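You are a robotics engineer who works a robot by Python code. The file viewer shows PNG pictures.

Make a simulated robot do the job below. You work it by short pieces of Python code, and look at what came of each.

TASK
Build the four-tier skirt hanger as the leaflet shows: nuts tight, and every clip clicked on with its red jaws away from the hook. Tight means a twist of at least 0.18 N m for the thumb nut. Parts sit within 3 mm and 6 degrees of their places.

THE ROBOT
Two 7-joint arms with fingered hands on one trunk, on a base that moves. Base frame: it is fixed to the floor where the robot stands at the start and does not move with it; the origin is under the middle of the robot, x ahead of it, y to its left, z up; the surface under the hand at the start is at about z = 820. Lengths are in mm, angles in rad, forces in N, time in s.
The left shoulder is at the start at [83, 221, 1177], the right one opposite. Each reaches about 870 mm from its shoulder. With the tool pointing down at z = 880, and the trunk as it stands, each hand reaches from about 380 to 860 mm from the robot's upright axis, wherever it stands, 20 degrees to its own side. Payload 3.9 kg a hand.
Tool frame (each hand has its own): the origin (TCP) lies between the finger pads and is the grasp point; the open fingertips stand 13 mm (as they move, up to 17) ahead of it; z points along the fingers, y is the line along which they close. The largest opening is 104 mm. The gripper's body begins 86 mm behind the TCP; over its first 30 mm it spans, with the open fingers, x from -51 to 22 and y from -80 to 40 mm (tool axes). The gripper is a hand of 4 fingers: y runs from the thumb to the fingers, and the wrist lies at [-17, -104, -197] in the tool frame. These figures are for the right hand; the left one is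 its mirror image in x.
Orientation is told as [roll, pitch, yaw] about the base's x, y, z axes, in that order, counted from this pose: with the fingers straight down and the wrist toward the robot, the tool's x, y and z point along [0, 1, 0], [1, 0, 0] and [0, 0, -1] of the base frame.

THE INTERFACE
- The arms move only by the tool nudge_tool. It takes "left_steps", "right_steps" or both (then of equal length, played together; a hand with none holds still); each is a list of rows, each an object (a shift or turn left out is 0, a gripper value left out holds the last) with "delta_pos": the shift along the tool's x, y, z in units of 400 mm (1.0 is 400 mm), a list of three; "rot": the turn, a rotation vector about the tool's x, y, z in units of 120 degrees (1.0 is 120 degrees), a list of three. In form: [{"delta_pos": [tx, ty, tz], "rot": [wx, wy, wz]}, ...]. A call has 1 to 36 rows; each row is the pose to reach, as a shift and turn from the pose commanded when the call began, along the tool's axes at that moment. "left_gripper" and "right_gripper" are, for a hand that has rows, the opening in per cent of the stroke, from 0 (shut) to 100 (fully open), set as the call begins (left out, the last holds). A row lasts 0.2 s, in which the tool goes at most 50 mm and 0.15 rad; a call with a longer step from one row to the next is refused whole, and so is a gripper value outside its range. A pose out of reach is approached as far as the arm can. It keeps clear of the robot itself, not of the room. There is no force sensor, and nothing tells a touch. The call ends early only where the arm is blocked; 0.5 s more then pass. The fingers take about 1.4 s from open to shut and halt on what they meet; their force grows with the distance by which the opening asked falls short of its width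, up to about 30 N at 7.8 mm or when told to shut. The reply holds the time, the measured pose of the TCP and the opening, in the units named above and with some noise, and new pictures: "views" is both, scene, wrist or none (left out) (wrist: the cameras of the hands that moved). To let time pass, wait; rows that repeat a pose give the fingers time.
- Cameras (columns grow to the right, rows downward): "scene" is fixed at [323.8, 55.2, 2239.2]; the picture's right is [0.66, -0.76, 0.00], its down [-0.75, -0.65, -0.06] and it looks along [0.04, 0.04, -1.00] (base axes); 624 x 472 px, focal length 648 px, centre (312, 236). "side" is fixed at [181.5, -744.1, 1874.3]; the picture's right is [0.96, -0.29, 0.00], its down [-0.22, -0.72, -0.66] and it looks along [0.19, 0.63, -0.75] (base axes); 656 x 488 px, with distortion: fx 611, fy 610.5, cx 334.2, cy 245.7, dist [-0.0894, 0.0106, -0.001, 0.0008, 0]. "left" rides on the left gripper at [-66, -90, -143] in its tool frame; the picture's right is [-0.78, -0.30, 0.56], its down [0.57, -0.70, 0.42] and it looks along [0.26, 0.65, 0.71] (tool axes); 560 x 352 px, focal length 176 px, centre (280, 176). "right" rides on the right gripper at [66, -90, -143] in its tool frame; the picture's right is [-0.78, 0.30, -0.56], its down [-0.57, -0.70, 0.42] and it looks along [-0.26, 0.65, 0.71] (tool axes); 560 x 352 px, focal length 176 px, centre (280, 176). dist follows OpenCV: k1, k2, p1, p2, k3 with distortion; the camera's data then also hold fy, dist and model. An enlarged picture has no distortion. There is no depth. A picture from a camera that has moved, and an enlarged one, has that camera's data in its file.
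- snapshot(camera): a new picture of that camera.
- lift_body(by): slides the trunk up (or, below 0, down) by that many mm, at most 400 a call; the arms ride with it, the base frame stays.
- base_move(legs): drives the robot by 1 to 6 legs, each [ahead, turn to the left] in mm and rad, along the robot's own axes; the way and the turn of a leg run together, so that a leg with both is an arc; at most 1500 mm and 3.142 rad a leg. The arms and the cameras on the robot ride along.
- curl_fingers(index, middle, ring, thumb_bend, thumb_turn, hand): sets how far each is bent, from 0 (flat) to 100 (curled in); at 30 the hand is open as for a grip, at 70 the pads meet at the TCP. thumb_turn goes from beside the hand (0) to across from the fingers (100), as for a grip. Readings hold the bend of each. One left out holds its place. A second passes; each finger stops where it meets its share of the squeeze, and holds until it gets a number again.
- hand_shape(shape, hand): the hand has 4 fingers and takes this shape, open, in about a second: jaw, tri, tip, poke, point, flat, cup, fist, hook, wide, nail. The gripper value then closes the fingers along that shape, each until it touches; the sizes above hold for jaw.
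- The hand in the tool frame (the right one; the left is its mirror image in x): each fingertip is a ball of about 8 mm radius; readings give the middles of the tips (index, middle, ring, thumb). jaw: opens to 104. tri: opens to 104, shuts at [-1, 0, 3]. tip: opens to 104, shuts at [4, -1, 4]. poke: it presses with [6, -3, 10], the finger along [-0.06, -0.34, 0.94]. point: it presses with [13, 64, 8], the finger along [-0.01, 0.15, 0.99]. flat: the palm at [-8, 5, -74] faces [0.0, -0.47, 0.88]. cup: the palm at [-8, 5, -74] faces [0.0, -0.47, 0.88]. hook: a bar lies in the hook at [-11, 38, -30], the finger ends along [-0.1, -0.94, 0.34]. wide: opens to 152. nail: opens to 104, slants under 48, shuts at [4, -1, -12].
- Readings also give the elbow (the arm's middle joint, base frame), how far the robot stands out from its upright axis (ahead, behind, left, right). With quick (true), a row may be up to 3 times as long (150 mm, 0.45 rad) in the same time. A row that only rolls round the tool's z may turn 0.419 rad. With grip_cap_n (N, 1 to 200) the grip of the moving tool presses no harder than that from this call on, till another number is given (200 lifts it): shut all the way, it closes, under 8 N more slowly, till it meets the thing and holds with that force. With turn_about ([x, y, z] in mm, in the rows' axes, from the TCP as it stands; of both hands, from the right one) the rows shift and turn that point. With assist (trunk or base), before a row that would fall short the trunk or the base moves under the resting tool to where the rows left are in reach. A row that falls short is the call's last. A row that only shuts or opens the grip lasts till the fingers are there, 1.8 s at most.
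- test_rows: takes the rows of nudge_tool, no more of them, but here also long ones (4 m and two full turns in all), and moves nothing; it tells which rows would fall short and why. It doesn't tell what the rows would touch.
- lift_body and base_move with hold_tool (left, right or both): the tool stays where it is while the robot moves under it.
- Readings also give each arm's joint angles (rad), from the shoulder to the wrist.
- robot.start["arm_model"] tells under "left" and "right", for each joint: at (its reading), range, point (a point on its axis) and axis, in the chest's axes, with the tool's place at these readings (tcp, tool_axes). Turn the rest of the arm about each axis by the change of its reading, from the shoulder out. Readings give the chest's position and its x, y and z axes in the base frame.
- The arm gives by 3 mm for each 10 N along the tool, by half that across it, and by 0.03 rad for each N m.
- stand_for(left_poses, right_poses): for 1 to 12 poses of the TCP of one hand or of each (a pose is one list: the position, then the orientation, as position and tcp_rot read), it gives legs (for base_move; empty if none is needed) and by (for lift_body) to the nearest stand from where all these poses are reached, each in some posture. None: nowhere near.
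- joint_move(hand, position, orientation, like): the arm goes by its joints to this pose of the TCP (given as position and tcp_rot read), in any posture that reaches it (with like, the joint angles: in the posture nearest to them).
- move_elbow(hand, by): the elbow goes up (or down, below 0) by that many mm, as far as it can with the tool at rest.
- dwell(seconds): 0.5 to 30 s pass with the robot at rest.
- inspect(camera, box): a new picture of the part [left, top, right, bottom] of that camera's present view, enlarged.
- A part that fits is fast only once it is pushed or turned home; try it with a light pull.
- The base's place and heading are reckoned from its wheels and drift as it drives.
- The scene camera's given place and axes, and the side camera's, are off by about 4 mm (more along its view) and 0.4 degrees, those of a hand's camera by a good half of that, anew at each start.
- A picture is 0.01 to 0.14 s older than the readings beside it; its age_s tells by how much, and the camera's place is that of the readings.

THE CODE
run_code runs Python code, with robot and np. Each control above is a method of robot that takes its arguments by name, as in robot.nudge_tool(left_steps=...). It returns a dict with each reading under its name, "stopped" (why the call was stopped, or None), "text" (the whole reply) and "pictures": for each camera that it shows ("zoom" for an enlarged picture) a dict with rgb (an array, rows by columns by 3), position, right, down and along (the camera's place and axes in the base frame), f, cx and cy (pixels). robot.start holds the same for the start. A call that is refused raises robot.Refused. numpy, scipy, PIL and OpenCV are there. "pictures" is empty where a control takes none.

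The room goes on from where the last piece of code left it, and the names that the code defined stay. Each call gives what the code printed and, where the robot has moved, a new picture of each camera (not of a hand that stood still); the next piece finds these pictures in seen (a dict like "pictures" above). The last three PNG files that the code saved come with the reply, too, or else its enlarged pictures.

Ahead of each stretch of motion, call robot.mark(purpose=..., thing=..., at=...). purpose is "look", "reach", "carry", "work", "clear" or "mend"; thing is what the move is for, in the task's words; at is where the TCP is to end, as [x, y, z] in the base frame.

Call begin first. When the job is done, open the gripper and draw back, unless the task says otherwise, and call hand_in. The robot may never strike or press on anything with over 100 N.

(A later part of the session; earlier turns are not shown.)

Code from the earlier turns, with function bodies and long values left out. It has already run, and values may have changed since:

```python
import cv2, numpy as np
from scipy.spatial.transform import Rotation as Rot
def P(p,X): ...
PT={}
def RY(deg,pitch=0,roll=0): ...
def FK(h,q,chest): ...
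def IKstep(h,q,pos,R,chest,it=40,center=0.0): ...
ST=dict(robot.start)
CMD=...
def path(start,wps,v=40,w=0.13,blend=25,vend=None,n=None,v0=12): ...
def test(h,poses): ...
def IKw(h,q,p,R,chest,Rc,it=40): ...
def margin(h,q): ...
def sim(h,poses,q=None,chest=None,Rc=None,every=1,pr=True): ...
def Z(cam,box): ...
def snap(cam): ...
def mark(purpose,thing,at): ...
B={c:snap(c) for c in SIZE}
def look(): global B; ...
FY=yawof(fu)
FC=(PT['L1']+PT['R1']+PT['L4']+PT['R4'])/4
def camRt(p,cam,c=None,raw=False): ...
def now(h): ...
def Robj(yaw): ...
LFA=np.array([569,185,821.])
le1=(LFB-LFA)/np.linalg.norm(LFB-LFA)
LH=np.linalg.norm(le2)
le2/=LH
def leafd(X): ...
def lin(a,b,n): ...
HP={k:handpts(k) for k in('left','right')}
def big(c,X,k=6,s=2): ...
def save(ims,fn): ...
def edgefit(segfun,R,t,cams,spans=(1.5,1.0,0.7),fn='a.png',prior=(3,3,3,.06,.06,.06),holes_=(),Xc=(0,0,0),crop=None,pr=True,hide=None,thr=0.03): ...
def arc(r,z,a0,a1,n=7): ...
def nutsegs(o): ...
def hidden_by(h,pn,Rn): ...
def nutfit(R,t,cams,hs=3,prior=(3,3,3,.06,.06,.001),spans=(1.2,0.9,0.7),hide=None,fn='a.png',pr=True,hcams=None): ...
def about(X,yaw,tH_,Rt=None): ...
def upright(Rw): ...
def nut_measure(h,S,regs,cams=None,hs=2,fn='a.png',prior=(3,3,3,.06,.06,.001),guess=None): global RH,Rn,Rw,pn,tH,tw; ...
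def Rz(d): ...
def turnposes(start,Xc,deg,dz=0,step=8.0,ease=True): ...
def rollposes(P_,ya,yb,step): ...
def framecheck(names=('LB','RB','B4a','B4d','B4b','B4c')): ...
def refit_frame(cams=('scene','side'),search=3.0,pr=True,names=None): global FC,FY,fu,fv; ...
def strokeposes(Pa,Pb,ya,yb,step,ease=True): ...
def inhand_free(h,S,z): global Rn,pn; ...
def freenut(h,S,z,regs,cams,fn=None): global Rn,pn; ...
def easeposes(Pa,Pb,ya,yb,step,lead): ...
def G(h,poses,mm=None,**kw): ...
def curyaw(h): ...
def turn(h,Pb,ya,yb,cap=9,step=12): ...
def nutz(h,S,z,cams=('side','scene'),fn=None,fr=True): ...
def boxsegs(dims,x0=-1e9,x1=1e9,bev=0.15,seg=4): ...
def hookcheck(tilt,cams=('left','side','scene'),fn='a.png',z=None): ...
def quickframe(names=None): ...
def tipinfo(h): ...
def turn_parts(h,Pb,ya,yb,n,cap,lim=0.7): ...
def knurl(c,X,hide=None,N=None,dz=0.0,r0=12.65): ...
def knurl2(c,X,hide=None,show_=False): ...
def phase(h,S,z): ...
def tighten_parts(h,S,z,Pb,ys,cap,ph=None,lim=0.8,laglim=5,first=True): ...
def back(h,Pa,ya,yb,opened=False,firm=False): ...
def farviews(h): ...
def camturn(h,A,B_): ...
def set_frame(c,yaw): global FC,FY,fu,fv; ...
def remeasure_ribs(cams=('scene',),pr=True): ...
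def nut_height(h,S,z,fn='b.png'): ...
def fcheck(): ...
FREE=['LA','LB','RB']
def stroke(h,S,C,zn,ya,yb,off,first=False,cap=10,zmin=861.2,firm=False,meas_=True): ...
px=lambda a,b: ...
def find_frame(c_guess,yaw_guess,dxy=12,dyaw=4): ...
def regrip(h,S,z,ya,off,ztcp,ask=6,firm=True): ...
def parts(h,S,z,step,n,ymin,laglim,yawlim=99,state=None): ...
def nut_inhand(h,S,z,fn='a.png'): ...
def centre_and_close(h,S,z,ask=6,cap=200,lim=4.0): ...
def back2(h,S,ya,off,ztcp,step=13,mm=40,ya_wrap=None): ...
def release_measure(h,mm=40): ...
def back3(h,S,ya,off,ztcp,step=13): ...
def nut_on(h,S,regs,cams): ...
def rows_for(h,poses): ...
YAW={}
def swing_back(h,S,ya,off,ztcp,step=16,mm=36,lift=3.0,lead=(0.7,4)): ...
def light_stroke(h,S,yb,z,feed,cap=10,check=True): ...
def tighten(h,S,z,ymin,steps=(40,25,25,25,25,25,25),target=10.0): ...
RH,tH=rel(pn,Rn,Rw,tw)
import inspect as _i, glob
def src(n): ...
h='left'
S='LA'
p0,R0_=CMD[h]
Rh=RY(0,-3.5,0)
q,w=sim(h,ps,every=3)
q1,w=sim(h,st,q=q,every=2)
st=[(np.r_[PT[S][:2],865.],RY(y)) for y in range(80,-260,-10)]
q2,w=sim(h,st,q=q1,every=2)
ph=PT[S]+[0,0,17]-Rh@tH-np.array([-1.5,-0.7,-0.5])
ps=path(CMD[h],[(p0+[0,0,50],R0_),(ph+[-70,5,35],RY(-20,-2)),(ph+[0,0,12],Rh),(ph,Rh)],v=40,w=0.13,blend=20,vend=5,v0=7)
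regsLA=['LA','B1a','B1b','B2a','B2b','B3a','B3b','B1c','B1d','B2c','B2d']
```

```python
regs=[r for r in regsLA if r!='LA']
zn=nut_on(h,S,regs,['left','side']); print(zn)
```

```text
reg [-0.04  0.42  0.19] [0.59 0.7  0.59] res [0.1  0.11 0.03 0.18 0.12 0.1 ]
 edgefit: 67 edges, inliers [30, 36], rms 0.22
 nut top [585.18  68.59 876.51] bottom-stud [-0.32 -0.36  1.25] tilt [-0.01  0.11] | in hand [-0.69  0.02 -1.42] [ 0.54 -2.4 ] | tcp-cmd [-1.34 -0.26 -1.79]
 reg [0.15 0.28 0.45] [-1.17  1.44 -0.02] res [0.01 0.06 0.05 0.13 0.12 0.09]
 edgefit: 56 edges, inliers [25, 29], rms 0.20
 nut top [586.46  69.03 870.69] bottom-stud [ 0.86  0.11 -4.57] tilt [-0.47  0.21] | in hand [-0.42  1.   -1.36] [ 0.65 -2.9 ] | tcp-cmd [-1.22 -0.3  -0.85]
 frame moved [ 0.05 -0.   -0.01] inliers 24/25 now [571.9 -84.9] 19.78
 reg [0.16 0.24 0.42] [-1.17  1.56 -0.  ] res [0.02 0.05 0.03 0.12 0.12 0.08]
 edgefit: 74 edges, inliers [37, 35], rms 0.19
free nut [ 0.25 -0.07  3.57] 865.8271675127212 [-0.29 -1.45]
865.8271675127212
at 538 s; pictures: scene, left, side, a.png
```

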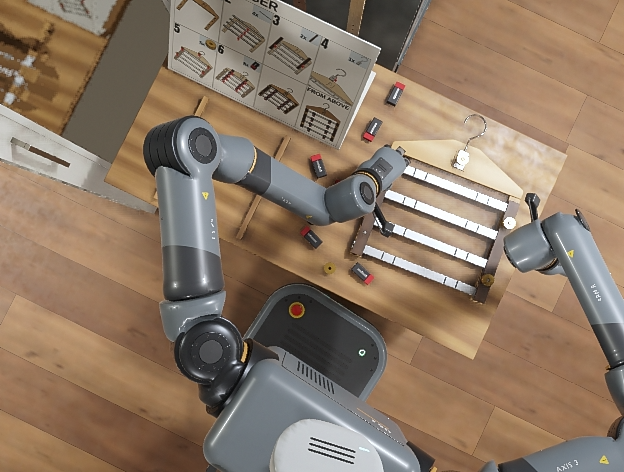

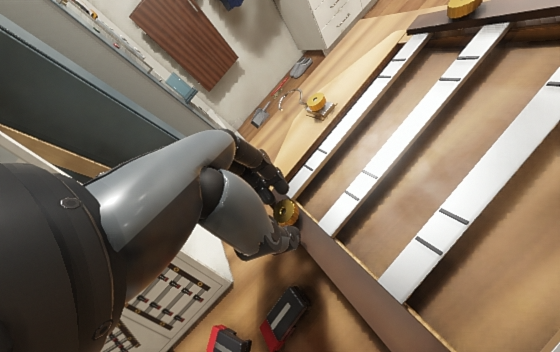

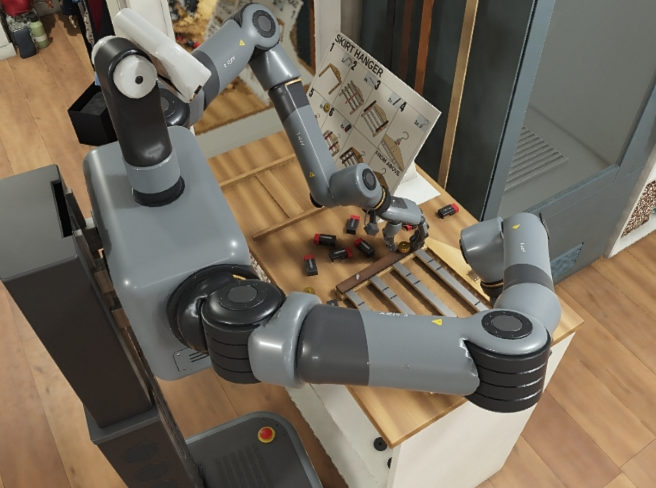

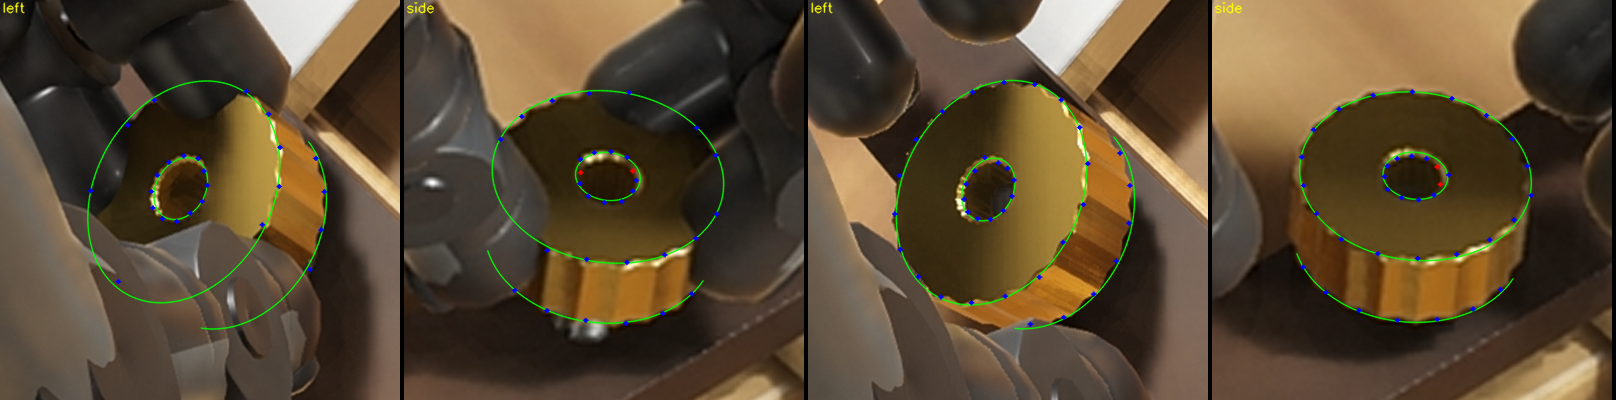

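```python
mark('work','thumb nut',PT[S]+[0,0,2])
off=np.array([-1.3,-0.4,-0.8])
Pa=np.r_[PT[S][:2]-off[:2],865.6-off[2]]
G(h,lin(CMD[h],(Pa,RY(0)),2),pr=False); YAW[h]=0; curya=0
print(test(h,easeposes(Pa,Pa,0,-235,12,(0.3,1,6)))['text'][:300])
light_stroke(h,S,-75,866.2,0.2)
print(ST['left_joint angles'],ST['left_elbow'])
```

```text
every row is in reach
left fingertips at the last pose, as now bent (base frame): [[579.0, 95.0, 861.0], [562.0, 83.0, 861.0], [565.0, 46.0, 919.0], [600.0, 47.0, 862.0]]
t=541 start [-0.1 -0.6 -0.1] [-0.  0. -0.] | end [ 0.2 -0.2 -1.6] [ 0.1 -0.  -0. ] {'side': (np.float64(865.51), 23)} tips [[-8.2, 17.0, 3.4], [11.1, 16.4, 2.9], [-1.1, -17.2, 3.1]] op 19.5 yawerr -9.0
[1.553, 0.995, -2.262, 1.588, -0.059, 0.459, 1.278] [349.0, 302.3, 1291.7]
at 541 s; pictures: scene, left, side, a.png, b.png
```

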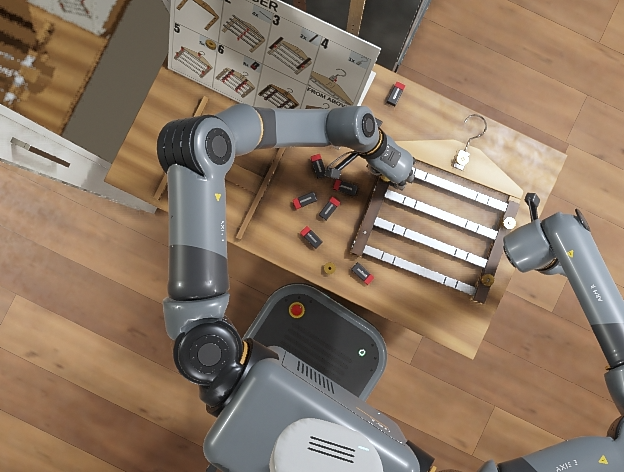

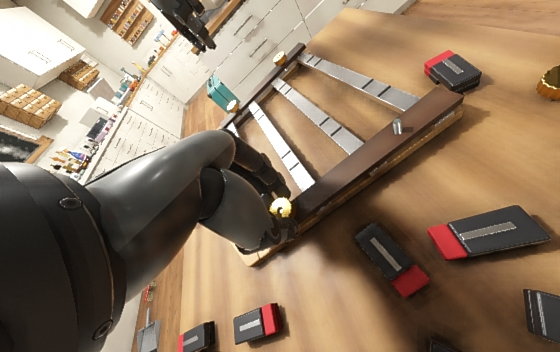

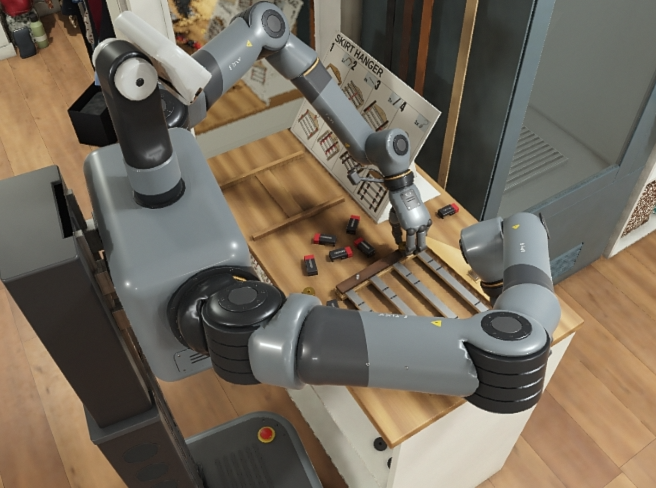

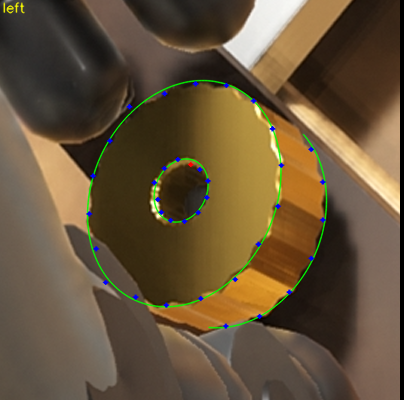

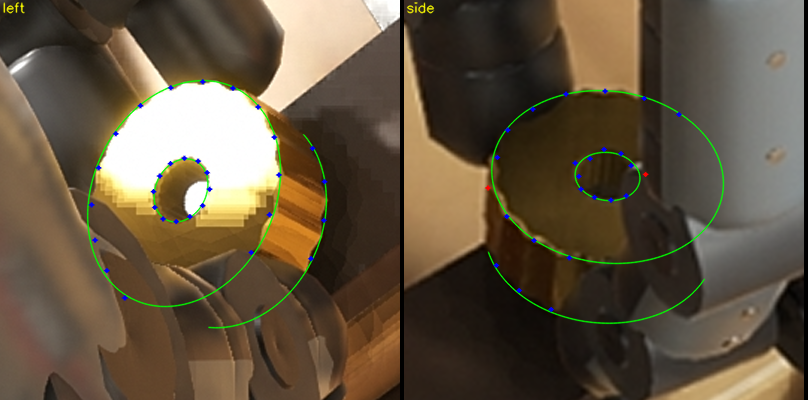

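```python
q=np.array(ST['left_joint angles']); chest=np.array(ST['chest position']); Rcc=np.array(ST['chest axes']).T
for y in range(-75,-250,-10):
    X=CMD[h][0]; R=RY(y); q,e,ea,pts=IKw(h,q,X,R,chest,Rcc)
    fore=np.array([pts[3]+(pts[5]-pts[3])*s for s in np.linspace(0,1,12)])
    cam=X+R@np.array([-66,-90,-143.])
    print(y,'wrist',leafd(pts[5]).round(),'flange',leafd(pts[6]).round(),'forearm',leafd(fore).min().round(),'cam',leafd(cam).round(),'cable',leafd(X+R@np.array([-70,-135,-190.])).round(),q.round(2))
print(LFA,le1,le2,LH)
```

```text
-75 wrist [116.] flange [105.] forearm 116.0 cam [164.] cable [188.] [ 1.54  1.   -2.24  1.58 -0.09  0.46  1.3 ]
-85 wrist [102.] flange [97.] forearm 102.0 cam [148.] cable [167.] [ 1.52  0.96 -2.22  1.49 -0.15  0.62  1.23]
-95 wrist [89.] flange [92.] forearm 89.0 cam [131.] cable [144.] [ 1.51  0.91 -2.19  1.39 -0.2   0.76  1.15]
-105 wrist [80.] flange [91.] forearm 80.0 cam [115.] cable [121.] [ 1.49  0.86 -2.18  1.3  -0.25  0.91  1.06]
-115 wrist [77.] flange [93.] forearm 77.0 cam [98.] cable [98.] [ 1.49  0.8  -2.16  1.2  -0.3   1.04  0.96]
-125 wrist [81.] flange [99.] forearm 81.0 cam [81.] cable [76.] [ 1.48  0.74 -2.16  1.11 -0.34  1.16  0.86]
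-135 wrist [91.] flange [107.] forearm 91.0 cam [67.] cable [56.] [ 1.48  0.67 -2.16  1.03 -0.4   1.27  0.75]
-145 wrist [105.] flange [117.] forearm 105.0 cam [56.] cable [38.] [ 1.48  0.62 -2.16  0.96 -0.45  1.37  0.64]
-155 wrist [122.] flange [129.] forearm 119.0 cam [52.] cable [33.] [ 1.48  0.56 -2.16  0.9  -0.51  1.45  0.53]
-165 wrist [139.] flange [142.] forearm 135.0 cam [57.] cable [48.] [ 1.49  0.51 -2.16  0.85 -0.58  1.51  0.41]
-175 wrist [158.] flange [154.] forearm 152.0 cam [70.] cable [71.] [ 1.5   0.47 -2.16  0.83 -0.66  1.56  0.29]
-185 wrist [176.] flange [166.] forearm 168.0 cam [86.] cable [97.] [ 1.52  0.44 -2.17  0.83 -0.74  1.58  0.18]
-195 wrist [193.] flange [178.] forearm 184.0 cam [105.] cable [124.] [ 1.54  0.42 -2.17  0.84 -0.82  1.59  0.07]
-205 wrist [209.] flange [189.] forearm 199.0 cam [124.] cable [150.] [ 1.56  0.41 -2.17  0.88 -0.91  1.59 -0.04]
-215 wrist [224.] flange [199.] forearm 214.0 cam [144.] cable [175.] [ 1.59  0.4  -2.17  0.93 -0.99  1.57 -0.13]
-225 wrist [237.] flange [208.] forearm 227.0 cam [162.] cable [199.] [ 1.62  0.4  -2.17  1.   -1.08  1.54 -0.22]
-235 wrist [248.] flange [215.] forearm 239.0 cam [180.] cable [222.] [ 1.64  0.41 -2.16  1.07 -1.17  1.5  -0.3 ]
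-245 wrist [257.] flange [221.] forearm 249.0 cam [197.] cable [242.] [ 1.67  0.42 -2.16  1.15 -1.26  1.46 -0.38]
[569. 185. 821.] [-0.26  0.96  0.  ] [0.48 0.13 0.87] 304.79900716440557
at 541 s; pictures: none, as the robot has not moved
```

```python
def turn_on(h,yb,feed,step=12):
    P0=CMD[h][0].copy(); ps=easeposes(P0,P0-[0,0,feed],YAW[h],yb,step,(6,))
    G(h,ps,pr=False); YAW[h]=yb
B0={c:snap(c) for c in('scene','side')}
turn_on(h,-125,0.15)
look(); print(refit_frame(pr=False,search=4.0),tipinfo(h),ST['left_joint angles'])
a=robot.inspect(camera='scene',box=[290,40,450,200])['pictures']['zoom']['rgb']; b=robot.inspect(camera='side',box=[330,80,490,240])['pictures']['zoom']['rgb']
save([cv2.resize(a,(700,700)),cv2.resize(b,(700,700))],'a.png')
```

```text
[ 0.14 -0.97  0.03] tips [[-8.2, 17.0, 3.4], [11.1, 16.4, 2.9], [0.2, -17.5, 2.5]] op 19.5 yawerr -0.3 [1.492, 0.724, -2.196, 1.114, -0.305, 1.152, 0.84]
at 542 s; pictures: scene, left, side, a.png
```

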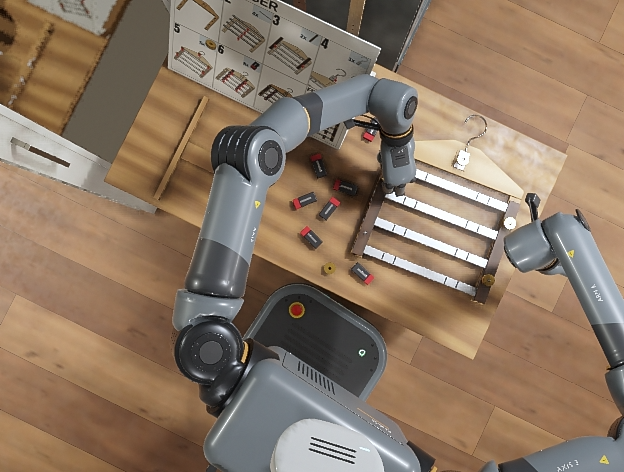

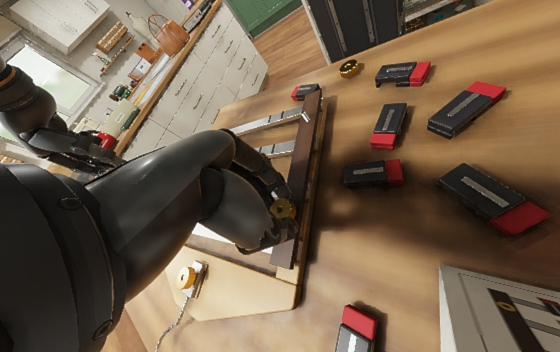

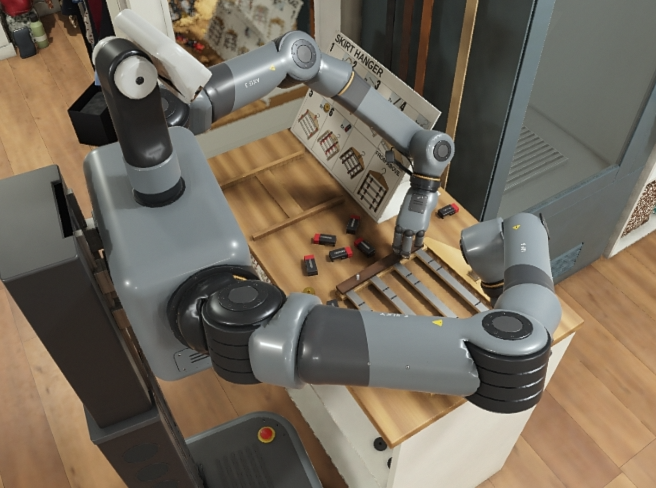

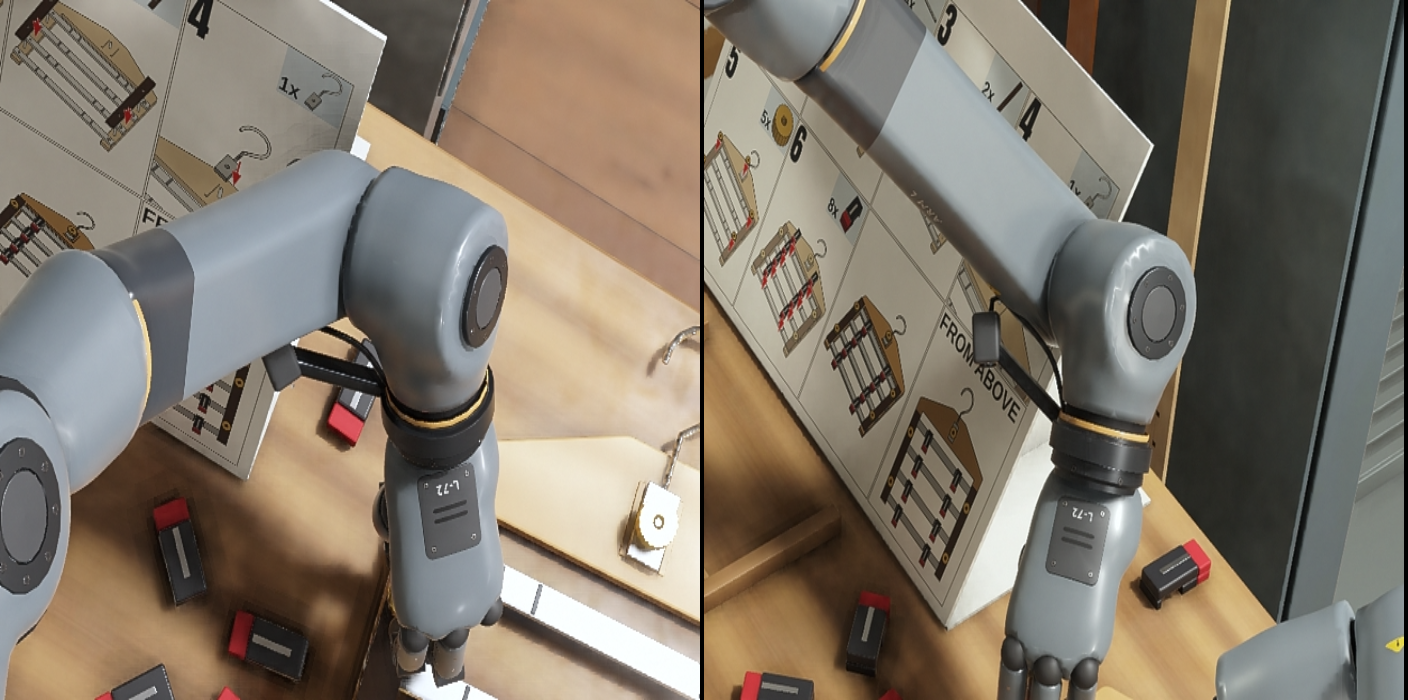

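```python
def shift(a,b,box):
    l,t,r,bt=box; A=cv2.cvtColor(a[t:bt,l:r],cv2.COLOR_RGB2GRAY).astype(np.float32); Bb=cv2.cvtColor(b[t:bt,l:r],cv2.COLOR_RGB2GRAY).astype(np.float32)
    return np.round(cv2.phaseCorrelate(A,Bb,cv2.createHanningWindow(A.shape[::-1],cv2.CV_32F))[0],2)
print('scene top right',shift(B0['scene']['rgb'],B['scene']['rgb'],(335,25,395,68)),'left part',shift(B0['scene']['rgb'],B['scene']['rgb'],(170,5,250,70)))
print('side',shift(B0['side']['rgb'],B['side']['rgb'],(410,90,450,125)),shift(B0['side']['rgb'],B['side']['rgb'],(292,110,330,160)))
pm,Rm=now(h); print(pm-CMD[h][0],Rot.from_matrix(Rm@CMD[h][1].T).as_rotvec()*1000)
q=np.array(ST['left_joint angles']); q,e,ea,pts=IKw(h,q,CMD[h][0],CMD[h][1],chest,Rcc); print(pts.round())
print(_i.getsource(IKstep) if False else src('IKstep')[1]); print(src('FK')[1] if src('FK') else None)
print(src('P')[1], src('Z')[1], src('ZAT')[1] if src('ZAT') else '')
```

```text
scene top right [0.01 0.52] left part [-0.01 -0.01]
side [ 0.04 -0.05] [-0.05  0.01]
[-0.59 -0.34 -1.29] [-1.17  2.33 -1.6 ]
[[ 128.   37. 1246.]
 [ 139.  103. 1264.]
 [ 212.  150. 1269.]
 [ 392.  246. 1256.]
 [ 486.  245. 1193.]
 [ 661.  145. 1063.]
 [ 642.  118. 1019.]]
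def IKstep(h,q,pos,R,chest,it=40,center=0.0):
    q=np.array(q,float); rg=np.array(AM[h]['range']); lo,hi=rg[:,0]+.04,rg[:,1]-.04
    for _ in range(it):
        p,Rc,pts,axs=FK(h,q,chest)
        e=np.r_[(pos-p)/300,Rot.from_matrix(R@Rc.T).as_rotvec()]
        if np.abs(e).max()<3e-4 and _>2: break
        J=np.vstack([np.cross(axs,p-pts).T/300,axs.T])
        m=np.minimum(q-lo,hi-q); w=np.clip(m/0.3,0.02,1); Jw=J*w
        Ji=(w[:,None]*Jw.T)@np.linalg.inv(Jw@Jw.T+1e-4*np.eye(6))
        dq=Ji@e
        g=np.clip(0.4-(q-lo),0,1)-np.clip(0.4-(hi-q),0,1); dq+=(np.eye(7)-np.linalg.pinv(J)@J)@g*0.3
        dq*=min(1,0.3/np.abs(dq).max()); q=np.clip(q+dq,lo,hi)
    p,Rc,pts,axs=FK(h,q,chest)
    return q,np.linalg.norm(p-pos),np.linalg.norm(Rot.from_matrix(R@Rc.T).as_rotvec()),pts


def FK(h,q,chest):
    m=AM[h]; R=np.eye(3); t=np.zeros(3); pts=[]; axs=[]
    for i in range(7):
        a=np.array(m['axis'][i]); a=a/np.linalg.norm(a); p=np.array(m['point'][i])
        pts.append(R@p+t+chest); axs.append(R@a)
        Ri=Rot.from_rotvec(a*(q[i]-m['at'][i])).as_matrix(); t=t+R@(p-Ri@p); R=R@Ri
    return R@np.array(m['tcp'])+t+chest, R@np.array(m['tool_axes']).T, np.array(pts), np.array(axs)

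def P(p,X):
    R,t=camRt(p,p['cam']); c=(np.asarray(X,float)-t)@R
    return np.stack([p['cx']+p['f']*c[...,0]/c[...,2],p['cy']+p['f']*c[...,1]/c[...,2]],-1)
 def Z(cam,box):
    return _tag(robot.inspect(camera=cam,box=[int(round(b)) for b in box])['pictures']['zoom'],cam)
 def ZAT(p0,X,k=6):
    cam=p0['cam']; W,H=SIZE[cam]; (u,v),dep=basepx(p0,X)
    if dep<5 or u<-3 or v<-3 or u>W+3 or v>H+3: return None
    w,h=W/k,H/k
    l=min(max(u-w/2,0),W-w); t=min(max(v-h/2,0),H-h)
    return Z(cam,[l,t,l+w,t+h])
at 542 s; pictures: none, as the robot has not moved
```

```python
print(shift(B0['scene']['rgb'],B['scene']['rgb'],(336,20,400,68)))
p_,R_,ptsc,axs=FK(h,q,np.zeros(3)); ptsw=ptsc@Rcc.T+chest; axw=axs@Rcc.T
print('ax5',axw[4],'ax6',axw[5],'ax7',axw[6])
zs=Z('scene',[290,40,450,161]); zd=Z('side',[330,80,490,199])
ims=[]
for z in(zs,zd):
    im=z['rgb'].copy()
    def ln(a,b,c): cv2.line(im,tuple(np.round(P(z,a)).astype(int)),tuple(np.round(P(z,b)).astype(int)),c,1,cv2.LINE_AA)
    ln(LFA,LFA+le2*LH,(255,0,0)); ln(ptsw[4],ptsw[5],(0,255,0)); ln(ptsw[5]-axw[5]*80,ptsw[5]+axw[5]*80,(255,255,0))
    for s in range(-80,81,20): cv2.circle(im,tuple(np.round(P(z,ptsw[5]+axw[5]*s)).astype(int)),3,(255,255,0) if s>=0 else (255,0,255),-1)
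    print(im.shape, 'px/mm at wrist',np.linalg.norm(P(z,ptsw[5]+np.array(z['right'])*10)-P(z,ptsw[5]))/10)
    ims.append(im)
save(ims,'a.png')
```

```text
[ 0.01 -0.03]
ax5 [-0.7   0.2   0.68] ax6 [-0.19  0.87 -0.45] ax7 [0.35 0.49 0.8 ]
(472, 624, 3) px/mm at wrist 2.1151301844720316
(489, 656, 3) px/mm at wrist 1.9612612443832937
at 542 s; pictures: a.png
```

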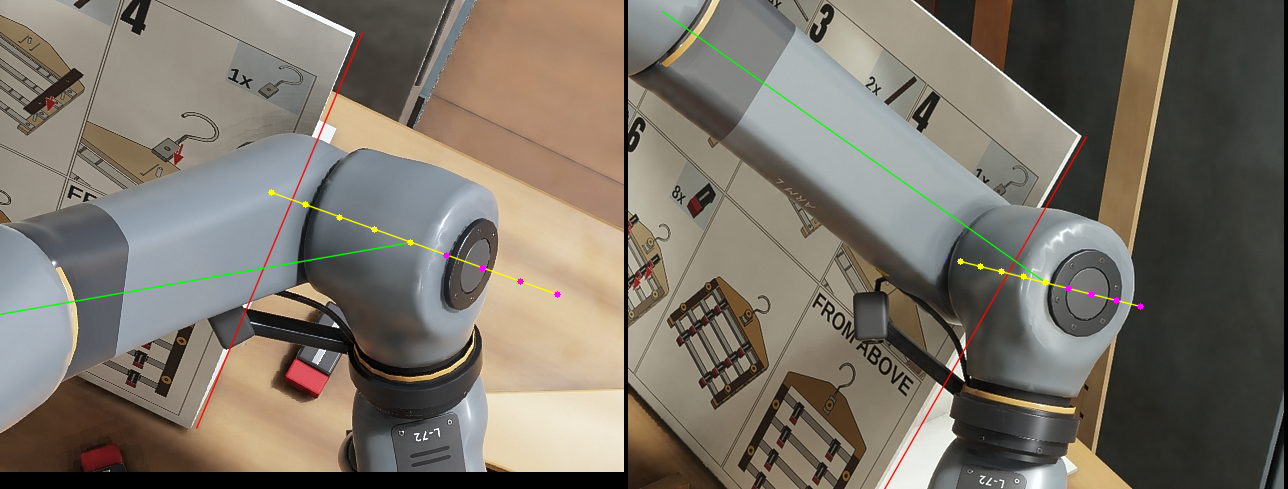

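```python
def ray(z,uv):
    R,t=camRt(z,z['cam']); d=R@np.array([(uv[0]-z['cx'])/z['f'],(uv[1]-z['cy'])/z['f'],1]); return t,d/np.linalg.norm(d)
def tri2(rs):
    A=sum(np.eye(3)-np.outer(d,d) for t,d in rs); b=sum((np.eye(3)-np.outer(d,d))@t for t,d in rs); X=np.linalg.solve(A,b)
    return X,[np.linalg.norm(np.cross(X-t,d)) for t,d in rs]
Xt,res=tri2([ray(zs,(355,33)),ray(zd,(1081-628,137))]); print(Xt,res)
t,d=ray(zs,(192,429)); Xb=t+d*(821-t[2])/d[2]; print(Xb)
LFA_old,le2_old,LH_old=LFA.copy(),le2.copy(),LH
LFA=Xb; le2=(Xt-Xb)/np.linalg.norm(Xt-Xb); LH=np.linalg.norm(Xt-Xb); print(le2,le1@le2)
def forepts(h,q,chest,Rcc):
    p_,R_,pc,ax=FK(h,q,np.zeros(3)); pw=pc@Rcc.T+chest; aw=ax@Rcc.T; sg=1
    a6=aw[5]*sg; a5=aw[4]; b=np.cross(a6,a5); out=[]
    for s,r in((-25,40),(10,45),(45,36),(62,33),(74,25),(80,12)):
        for th in np.radians(np.arange(0,360,20)): out.append(pw[5]+a6*s+r*(np.cos(th)*a5+np.sin(th)*b))
    for l,s,r in((60,45,30),(120,25,35),(180,5,42)):
        for th in np.radians(np.arange(0,360,20)): out.append(pw[5]+a5*l+a6*s+r*(np.cos(th)*a6+np.sin(th)*b))
    return np.array(out),pw
FP,pw=forepts(h,q,chest,Rcc); ims=[]
for z in(zs,zd):
    im=z['rgb'].copy()
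    for X in FP: cv2.circle(im,tuple(np.round(P(z,X)).astype(int)),1,(255,255,0),-1)
    ims.append(im)
save(ims,'a.png')
nl=np.cross(le1,le2); nl*=np.sign(-nl[0])
def sleaf(X):
    d=leafd(X); a=(X-LFA)@le1; b=(X-LFA)@le2; inside=(a>0)&(b<LH)&((X-LFA)@nl<0); return np.where(inside,-d,d)
qq=q.copy()
for y in list(range(-125,-60,10)):
    qq,e,ea,pts=IKw(h,qq,CMD[h][0],RY(y),chest,Rcc); FP,pw=forepts(h,qq,chest,Rcc); d=sleaf(FP); print(y,d.min().round(1),d.argmin()//18,end=' | ')
qq=q.copy(); print()
for y in list(range(-125,-200,-10)):
    qq,e,ea,pts=IKw(h,qq,CMD[h][0],RY(y),chest,Rcc); FP,pw=forepts(h,qq,chest,Rcc); d=sleaf(FP); print(y,d.min().round(1),d.argmin()//18,'cam',leafd(CMD[h][0]+RY(y)@np.array([-66,-90,-143.])).round(),end=' | ')
```

```text
[ 712.7   227.09 1083.7 ] [np.float64(0.20092982532467052), np.float64(0.20092982532462267)]
[567.32 186.22 821.  ]
[0.48 0.13 0.87] 0.0037734716338561616
-125 9.0 4 | -115 14.7 3 | -105 26.9 3 | -95 41.2 3 | -85 56.5 1 | -75 70.7 1 | -65 86.4 1 | 
-125 9.0 4 cam [81.] | -135 14.9 5 cam [67.] | -145 26.8 5 cam [56.] | -155 43.2 5 cam [53.] | -165 61.1 5 cam [59.] | -175 79.4 5 cam [72.] | -185 97.8 5 cam [89.] | -195 116.2 5 cam [107.] |
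at 542 s; pictures: a.png
```

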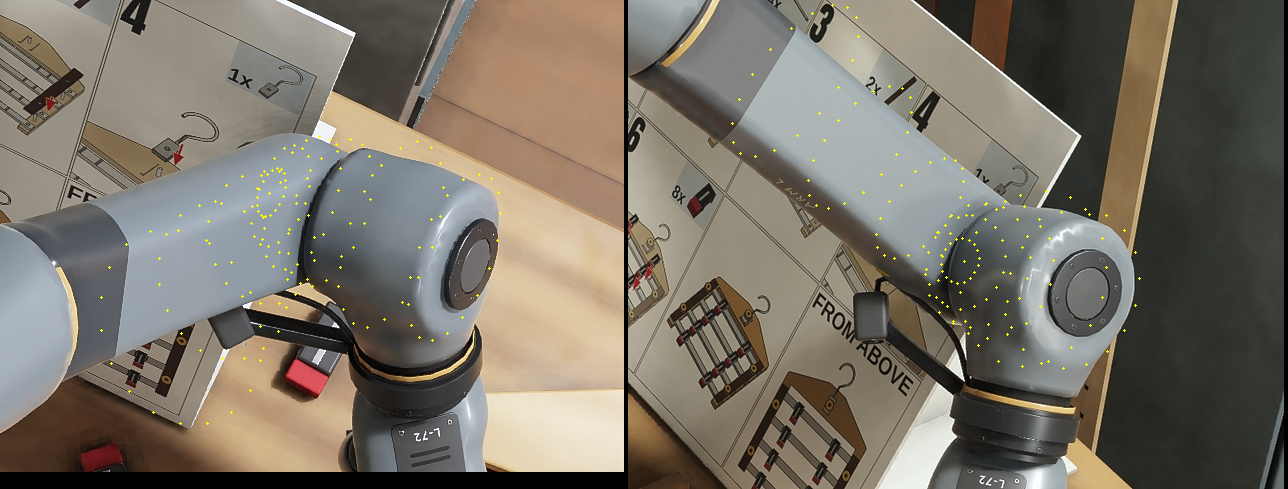

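```python
def forepts(h,q,chest,Rcc):
    p_,R_,pc,ax=FK(h,q,np.zeros(3)); pw=pc@Rcc.T+chest; aw=ax@Rcc.T
    a6=aw[5]; a5=aw[4]; b=np.cross(a6,a5); out=[]
    for s,r in((-25,40),(10,43),(50,36),(70,34),(84,27),(92,12)):
        for th in np.radians(np.arange(0,360,20)): out.append(pw[5]+a6*s+r*(np.cos(th)*a5+np.sin(th)*b))
    for l,s,r in((60,50,30),(120,25,35),(180,5,42)):
        for th in np.radians(np.arange(0,360,20)): out.append(pw[5]+a5*l+a6*s+r*(np.cos(th)*a6+np.sin(th)*b))
    return np.array(out),pw
def nullmove(h,q,X,R,dzs,chest,Rcc):
    q=q.copy(); z0=(FK(h,q,np.zeros(3))[2]@Rcc.T+chest)[3][2]
    for it in range(200):
        p_,R_,pc,ax=FK(h,q,np.zeros(3)); J=np.vstack([np.cross(ax,p_-pc).T/300,ax.T]); n=np.linalg.svd(J)[2][-1]
        ez=(pc@Rcc.T+chest)[3][2]; d=((FK(h,q+n*1e-3,np.zeros(3))[2]@Rcc.T+chest)[3][2]-ez)/1e-3
        err=z0+dzs-ez
        if abs(err)<0.5: break
        q=q+n*np.clip(err/d,-.03,.03); q,e,ea,_=IKw(h,q,X,R,chest,Rcc,it=3)
    return q
X=CMD[h][0]
for dz in(-150,-100,-60,-30,0,30,50):
    qq=nullmove(h,q,X,RY(-125),dz,chest,Rcc); q_=qq.copy(); out=[]
    for y in range(-125,-240,-10):
        qq,e,ea,pts=IKw(h,qq,X,RY(y),chest,Rcc); out.append(sleaf(forepts(h,qq,chest,Rcc)[0]).min())
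    m1=margin(h,qq); qq=q_.copy(); o2=[]
    for y in range(-125,85,10):
        qq,e,ea,pts=IKw(h,qq,X,RY(y),chest,Rcc); o2.append(sleaf(forepts(h,qq,chest,Rcc)[0]).min())
    print(dz,q_.round(2),forepts(h,q_,chest,Rcc)[1][3].round(),np.round(o2[:4][::-1]),np.round(out[1:4]),m1,margin(h,qq))
for dt in(-60,60,120):
    ch=chest+[0,0,dt]; qq=q.copy()
    for s in np.linspace(0,1,8): qq,e,ea,pts=IKw(h,qq,X,RY(-125),chest+[0,0,dt*s],Rcc)
    print('trunk',dt,qq.round(2),e,sleaf(forepts(h,qq,ch,Rcc)[0]).min())
```

```text
-150 [ 0.84  0.61 -0.84  0.97 -1.5   1.63  1.17] [ 338.  252. 1107.] [14.  2. -8. -9.] [ 2. 17. 34.] (np.float64(0.2852044806261771), 6) (np.float64(0.03999999999999998), 2)
-100 [ 1.03  0.73 -1.28  1.   -1.11  1.44  1.12] [ 355.  269. 1156.] [18.  6. -5. -6.] [ 3. 16. 33.] (np.float64(0.35479770187284854), 6) (np.float64(0.03999999999999998), 2)
-60 [ 1.21  0.78 -1.63  1.04 -0.82  1.31  1.05] [ 369.  269. 1196.] [24. 11. -1. -3.] [ 2. 15. 32.] (np.float64(0.4281031769475665), 6) (np.float64(0.2473109190888727), 7)
-30 [ 1.35  0.77 -1.9   1.07 -0.58  1.23  0.96] [ 380.  262. 1226.] [30. 17.  5. -3.] [ 2. 15. 32.] (np.float64(0.4241464606102525), 3) (np.float64(0.24678791861142368), 7)
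0 [ 1.49  0.73 -2.17  1.11 -0.33  1.16  0.85] [ 392.  246. 1256.] [39. 24. 11.  3.] [ 6. 15. 31.] (np.float64(0.40116826910847436), 3) (np.float64(0.25725059466676425), 7)
30 [ 1.49  0.73 -2.17  1.11 -0.33  1.16  0.86] [ 392.  247. 1255.] [39. 24. 11.  3.] [ 6. 15. 31.] (np.float64(0.40120313148299225), 3) (np.float64(0.2571088850300183), 7)
50 [ 1.49  0.73 -2.17  1.11 -0.33  1.16  0.86] [ 392.  247. 1255.] [39. 24. 11.  3.] [ 6. 15. 31.] (np.float64(0.40120313148299225), 3) (np.float64(0.2571088850300183), 7)
trunk -60 [ 1.58  0.83 -2.12  1.22 -0.38  1.21  0.94] 3.680570247702323e-08 -1.404155897550317
trunk 60 [ 1.34  0.63 -2.13  0.94 -0.35  1.16  0.8 ] 0.00012272921077170879 6.762327441734509
trunk 120 [ 1.19  0.48 -2.14  0.67 -0.32  1.19  0.72] 0.0007409852774791137 10.381016798844353
at 542 s; pictures: none, as the robot has not moved
```

```python
TURN={'LA':125}
def cycle(h,S,ya,yb,off,step=16):
    global curya
    z=866.25-TURN[S]/360
    swing_back(h,S,ya,off,max(862.2,z-0.5),step=step,lift=2.5 if z<864.2 else 0.0)
    curya=ya; light_stroke(h,S,yb,z,min(abs(yb-ya)/360,max(0,z-862.7))); TURN[S]+=abs(yb-ya); print('  turned',TURN[S],'expect top %.2f'%(866.25-TURN[S]/360))
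off=np.array([-1.3,-0.4,-0.9])
print(test(h,easeposes(CMD[h][0],CMD[h][0],-125,88,16,(0.7,4)))['text'][:200])
cycle(h,S,88,-105,off)
print(ST['left_joint angles'],ST['left_elbow'],sleaf(forepts(h,np.array(ST['left_joint angles']),np.array(ST['chest position']),Rcc)[0]).min())
```

```text
every row is in reach
left fingertips at the last pose, as now bent (base frame): [[594.0, 86.0, 861.0], [575.0, 85.0, 862.0], [555.0, 65.0, 929.0], [586.0, 51.0, 862.0]]
t=550 start [-0.9  0.1 -0.3] [-0. -0.  0.] | end [0.4 0.7 0. ] [ 0.1 -0.7 -0.1] {} tips [[-8.4, 18.5, 3.7], [10.4, 17.3, 3.4], [-0.7, -16.7, 1.9]] op 20.8 yawerr -5.4
  turned 318 expect top 865.37
[1.515, 0.84, -2.222, 1.3, -0.195, 0.892, 1.021] [377.3, 273.0, 1275.5] 27.29595149680942
at 550 s; pictures: scene, left, side, a.png, b.png
```

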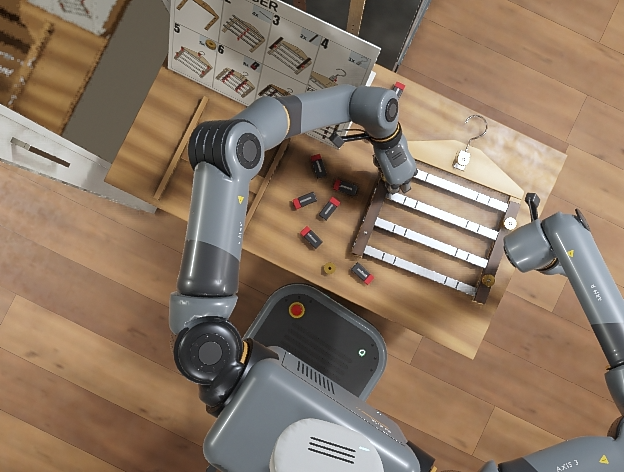

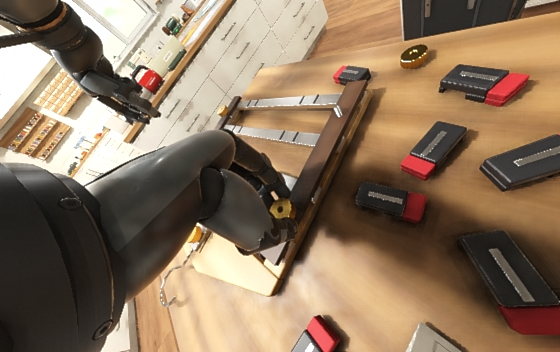

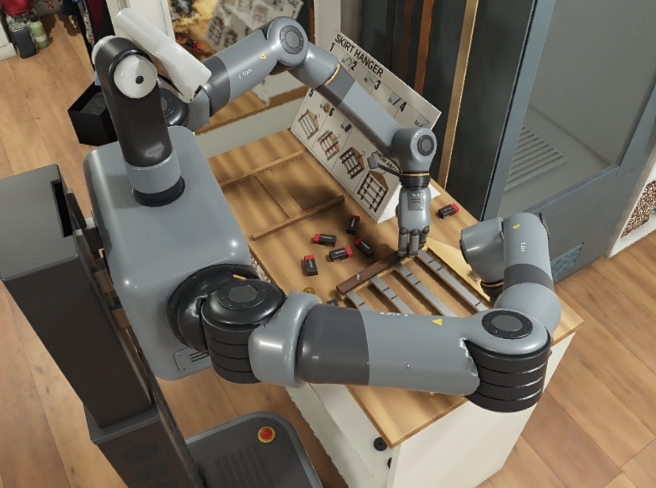

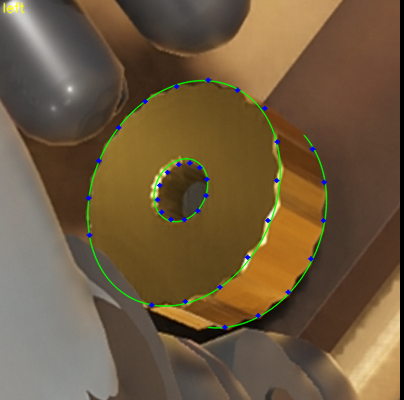

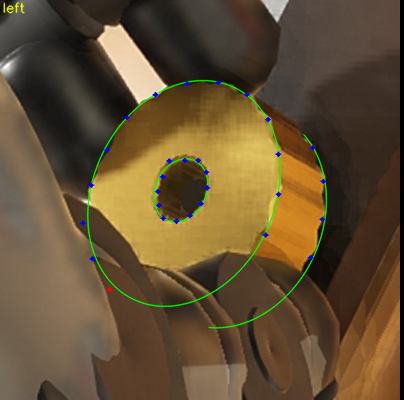

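```python
for i in range(3): cycle(h,S,88,-105,off)
print(ST['left_joint angles'],ST['left_elbow'],sleaf(forepts(h,np.array(ST['left_joint angles']),np.array(ST['chest position']),Rcc)[0]).min(),FC,FY)
```

```text
t=558 start [-0.7  1.   0.5] [-0.1 -0.1  0. ] | end [0.7 0.  0.4] [ 0.  0. -0.] {} tips [[-8.0, 17.1, 3.9], [10.9, 16.1, 3.0], [0.0, -19.1, 3.5]] op 19.6 yawerr -1.4
  turned 511 expect top 864.83
t=566 start [-0.3  0.8  0.6] [-0. -0.  0.] | end [1.5 1.  0.4] [ 0.2 -0.6 -0.1] {'tip': np.float64(864.08)} tips [[-8.3, 16.8, 3.8], [11.1, 17.5, 3.7], [-1.2, -17.7, 2.7]] op 19.6 yawerr -4.4
  turned 704 expect top 864.29
t=574 start [-1.1 -0.1 -0.3] [0. 0. 0.] | end [ 1.5  0.6 -0. ] [ 0.4  0.4 -0.2] {'tip': np.float64(863.59)} tips [[-8.6, 16.5, 4.0], [11.1, 16.9, 2.8], [-0.2, -17.9, 3.0]] op 19.7 yawerr -9.4
  turned 897 expect top 863.76
[1.513, 0.82, -2.243, 1.283, -0.164, 0.895, 0.998] [379.8, 269.0, 1277.8] 27.6074379647674 [572.86 -86.78 832.77] 19.4005882253753
at 574 s; pictures: scene, side, a.png, b.png
```

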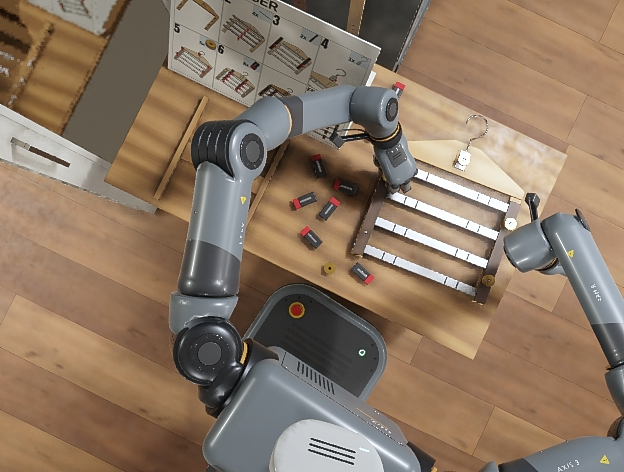

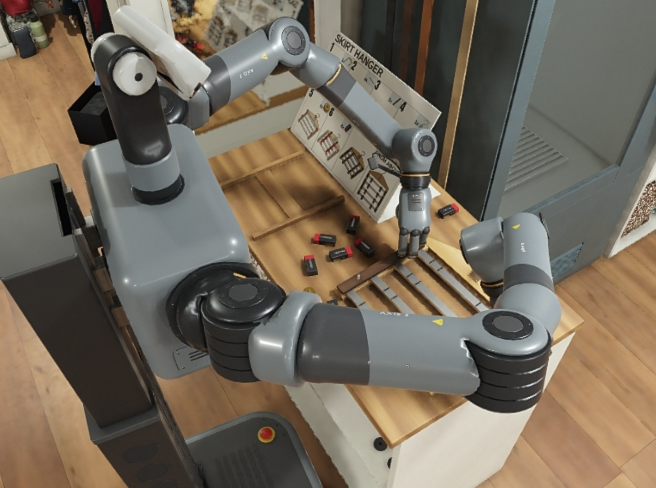

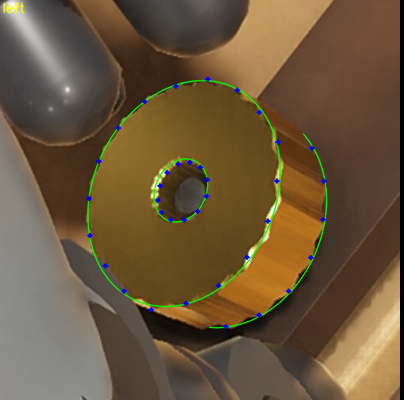

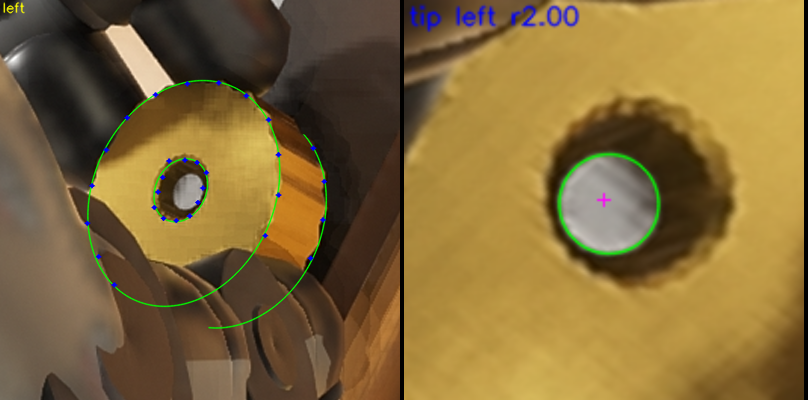

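```python
for i in range(2): cycle(h,S,88,-105,off)
print(FC,FY)
```

```text
t=582 start [-1.  -0.7 -0.7] [-0. -0.  0.] | end [1.3 0.1 0.2] [ 0.1 -0.  -0. ] {'tip': np.float64(863.06)} tips [[-8.0, 16.7, 3.1], [10.9, 15.9, 3.6], [0.0, -19.1, 3.2]] op 18.6 yawerr -1.4
  turned 1090 expect top 863.22
t=590 start [-1.1 -0.8 -0.5] [-0.  0.  0.] | end [0.8 0.5 0.5] [ 0.  -0.3 -0. ] {'tip': np.float64(862.5)} tips [[-8.0, 16.8, 4.1], [10.6, 16.0, 4.0], [-1.1, -18.0, 3.2]] op 17.3 yawerr -8.4
  turned 1283 expect top 862.69
[572.94 -87.15 832.77] 19.376388647412107
at 590 s; pictures: scene, side, a.png, b.png
```

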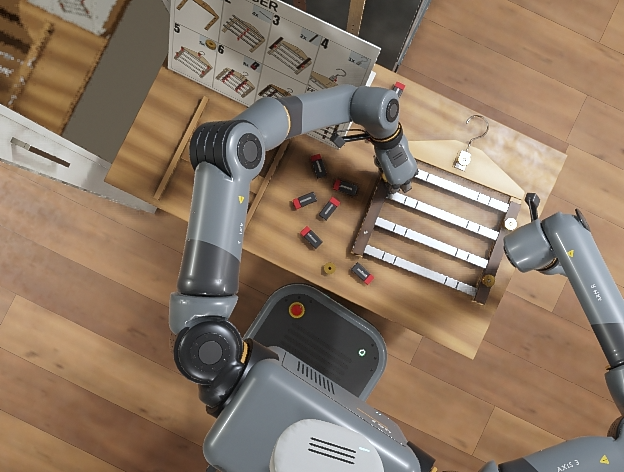

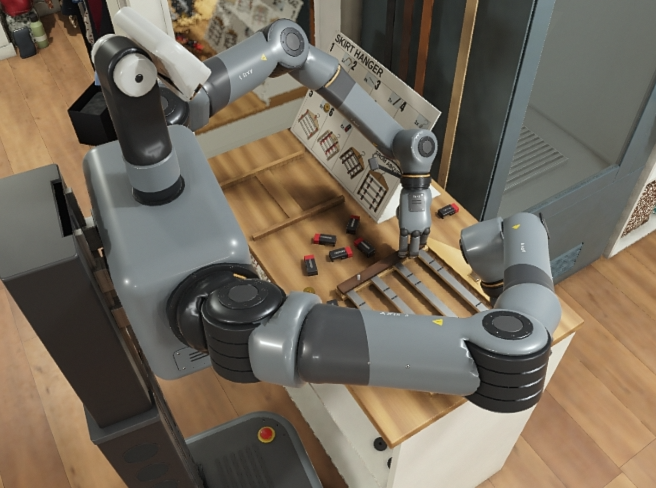

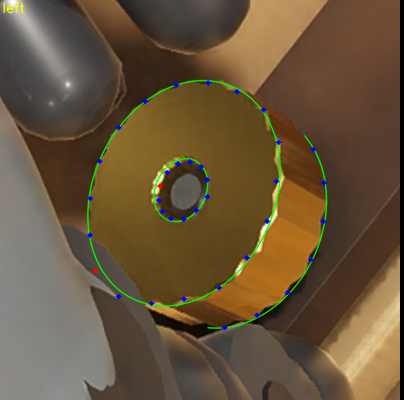

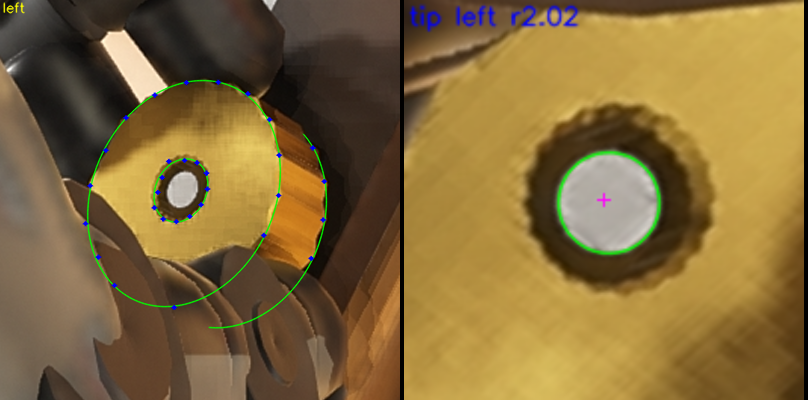

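```python
cycle(h,S,88,-90,off)
swing_back(h,S,70,off,861.4,lift=3)
centre_and_close(h,S,862.0)
```

```text
t=597 start [0.  0.8 1.9] [-0. -0.  0.] | end [0.6 0.4 0.2] [ 0.3 -0.6 -0.1] {'side': (np.float64(862.61), 9), 'tip': np.float64(862.07)} tips [[-8.3, 18.0, 3.8], [11.2, 15.7, 2.9], [0.3, -18.1, 2.9]] op 19.3 yawerr -6.2
  turned 1461 expect top 862.19
 frame moved [-0.04 -0.03  0.02] inliers 18/20 now [573.2 -87.8] 19.29
 in hand [-0.7 -0.2 -0.7] [35]
 closed tips [[-8.5, 17.0, 2.5], [11.1, 15.7, 3.8], [0.9, -16.5, 1.8]] op 17.6 yawerr -0.7
at 602 s; pictures: scene, left, side, b.png, a.png
```

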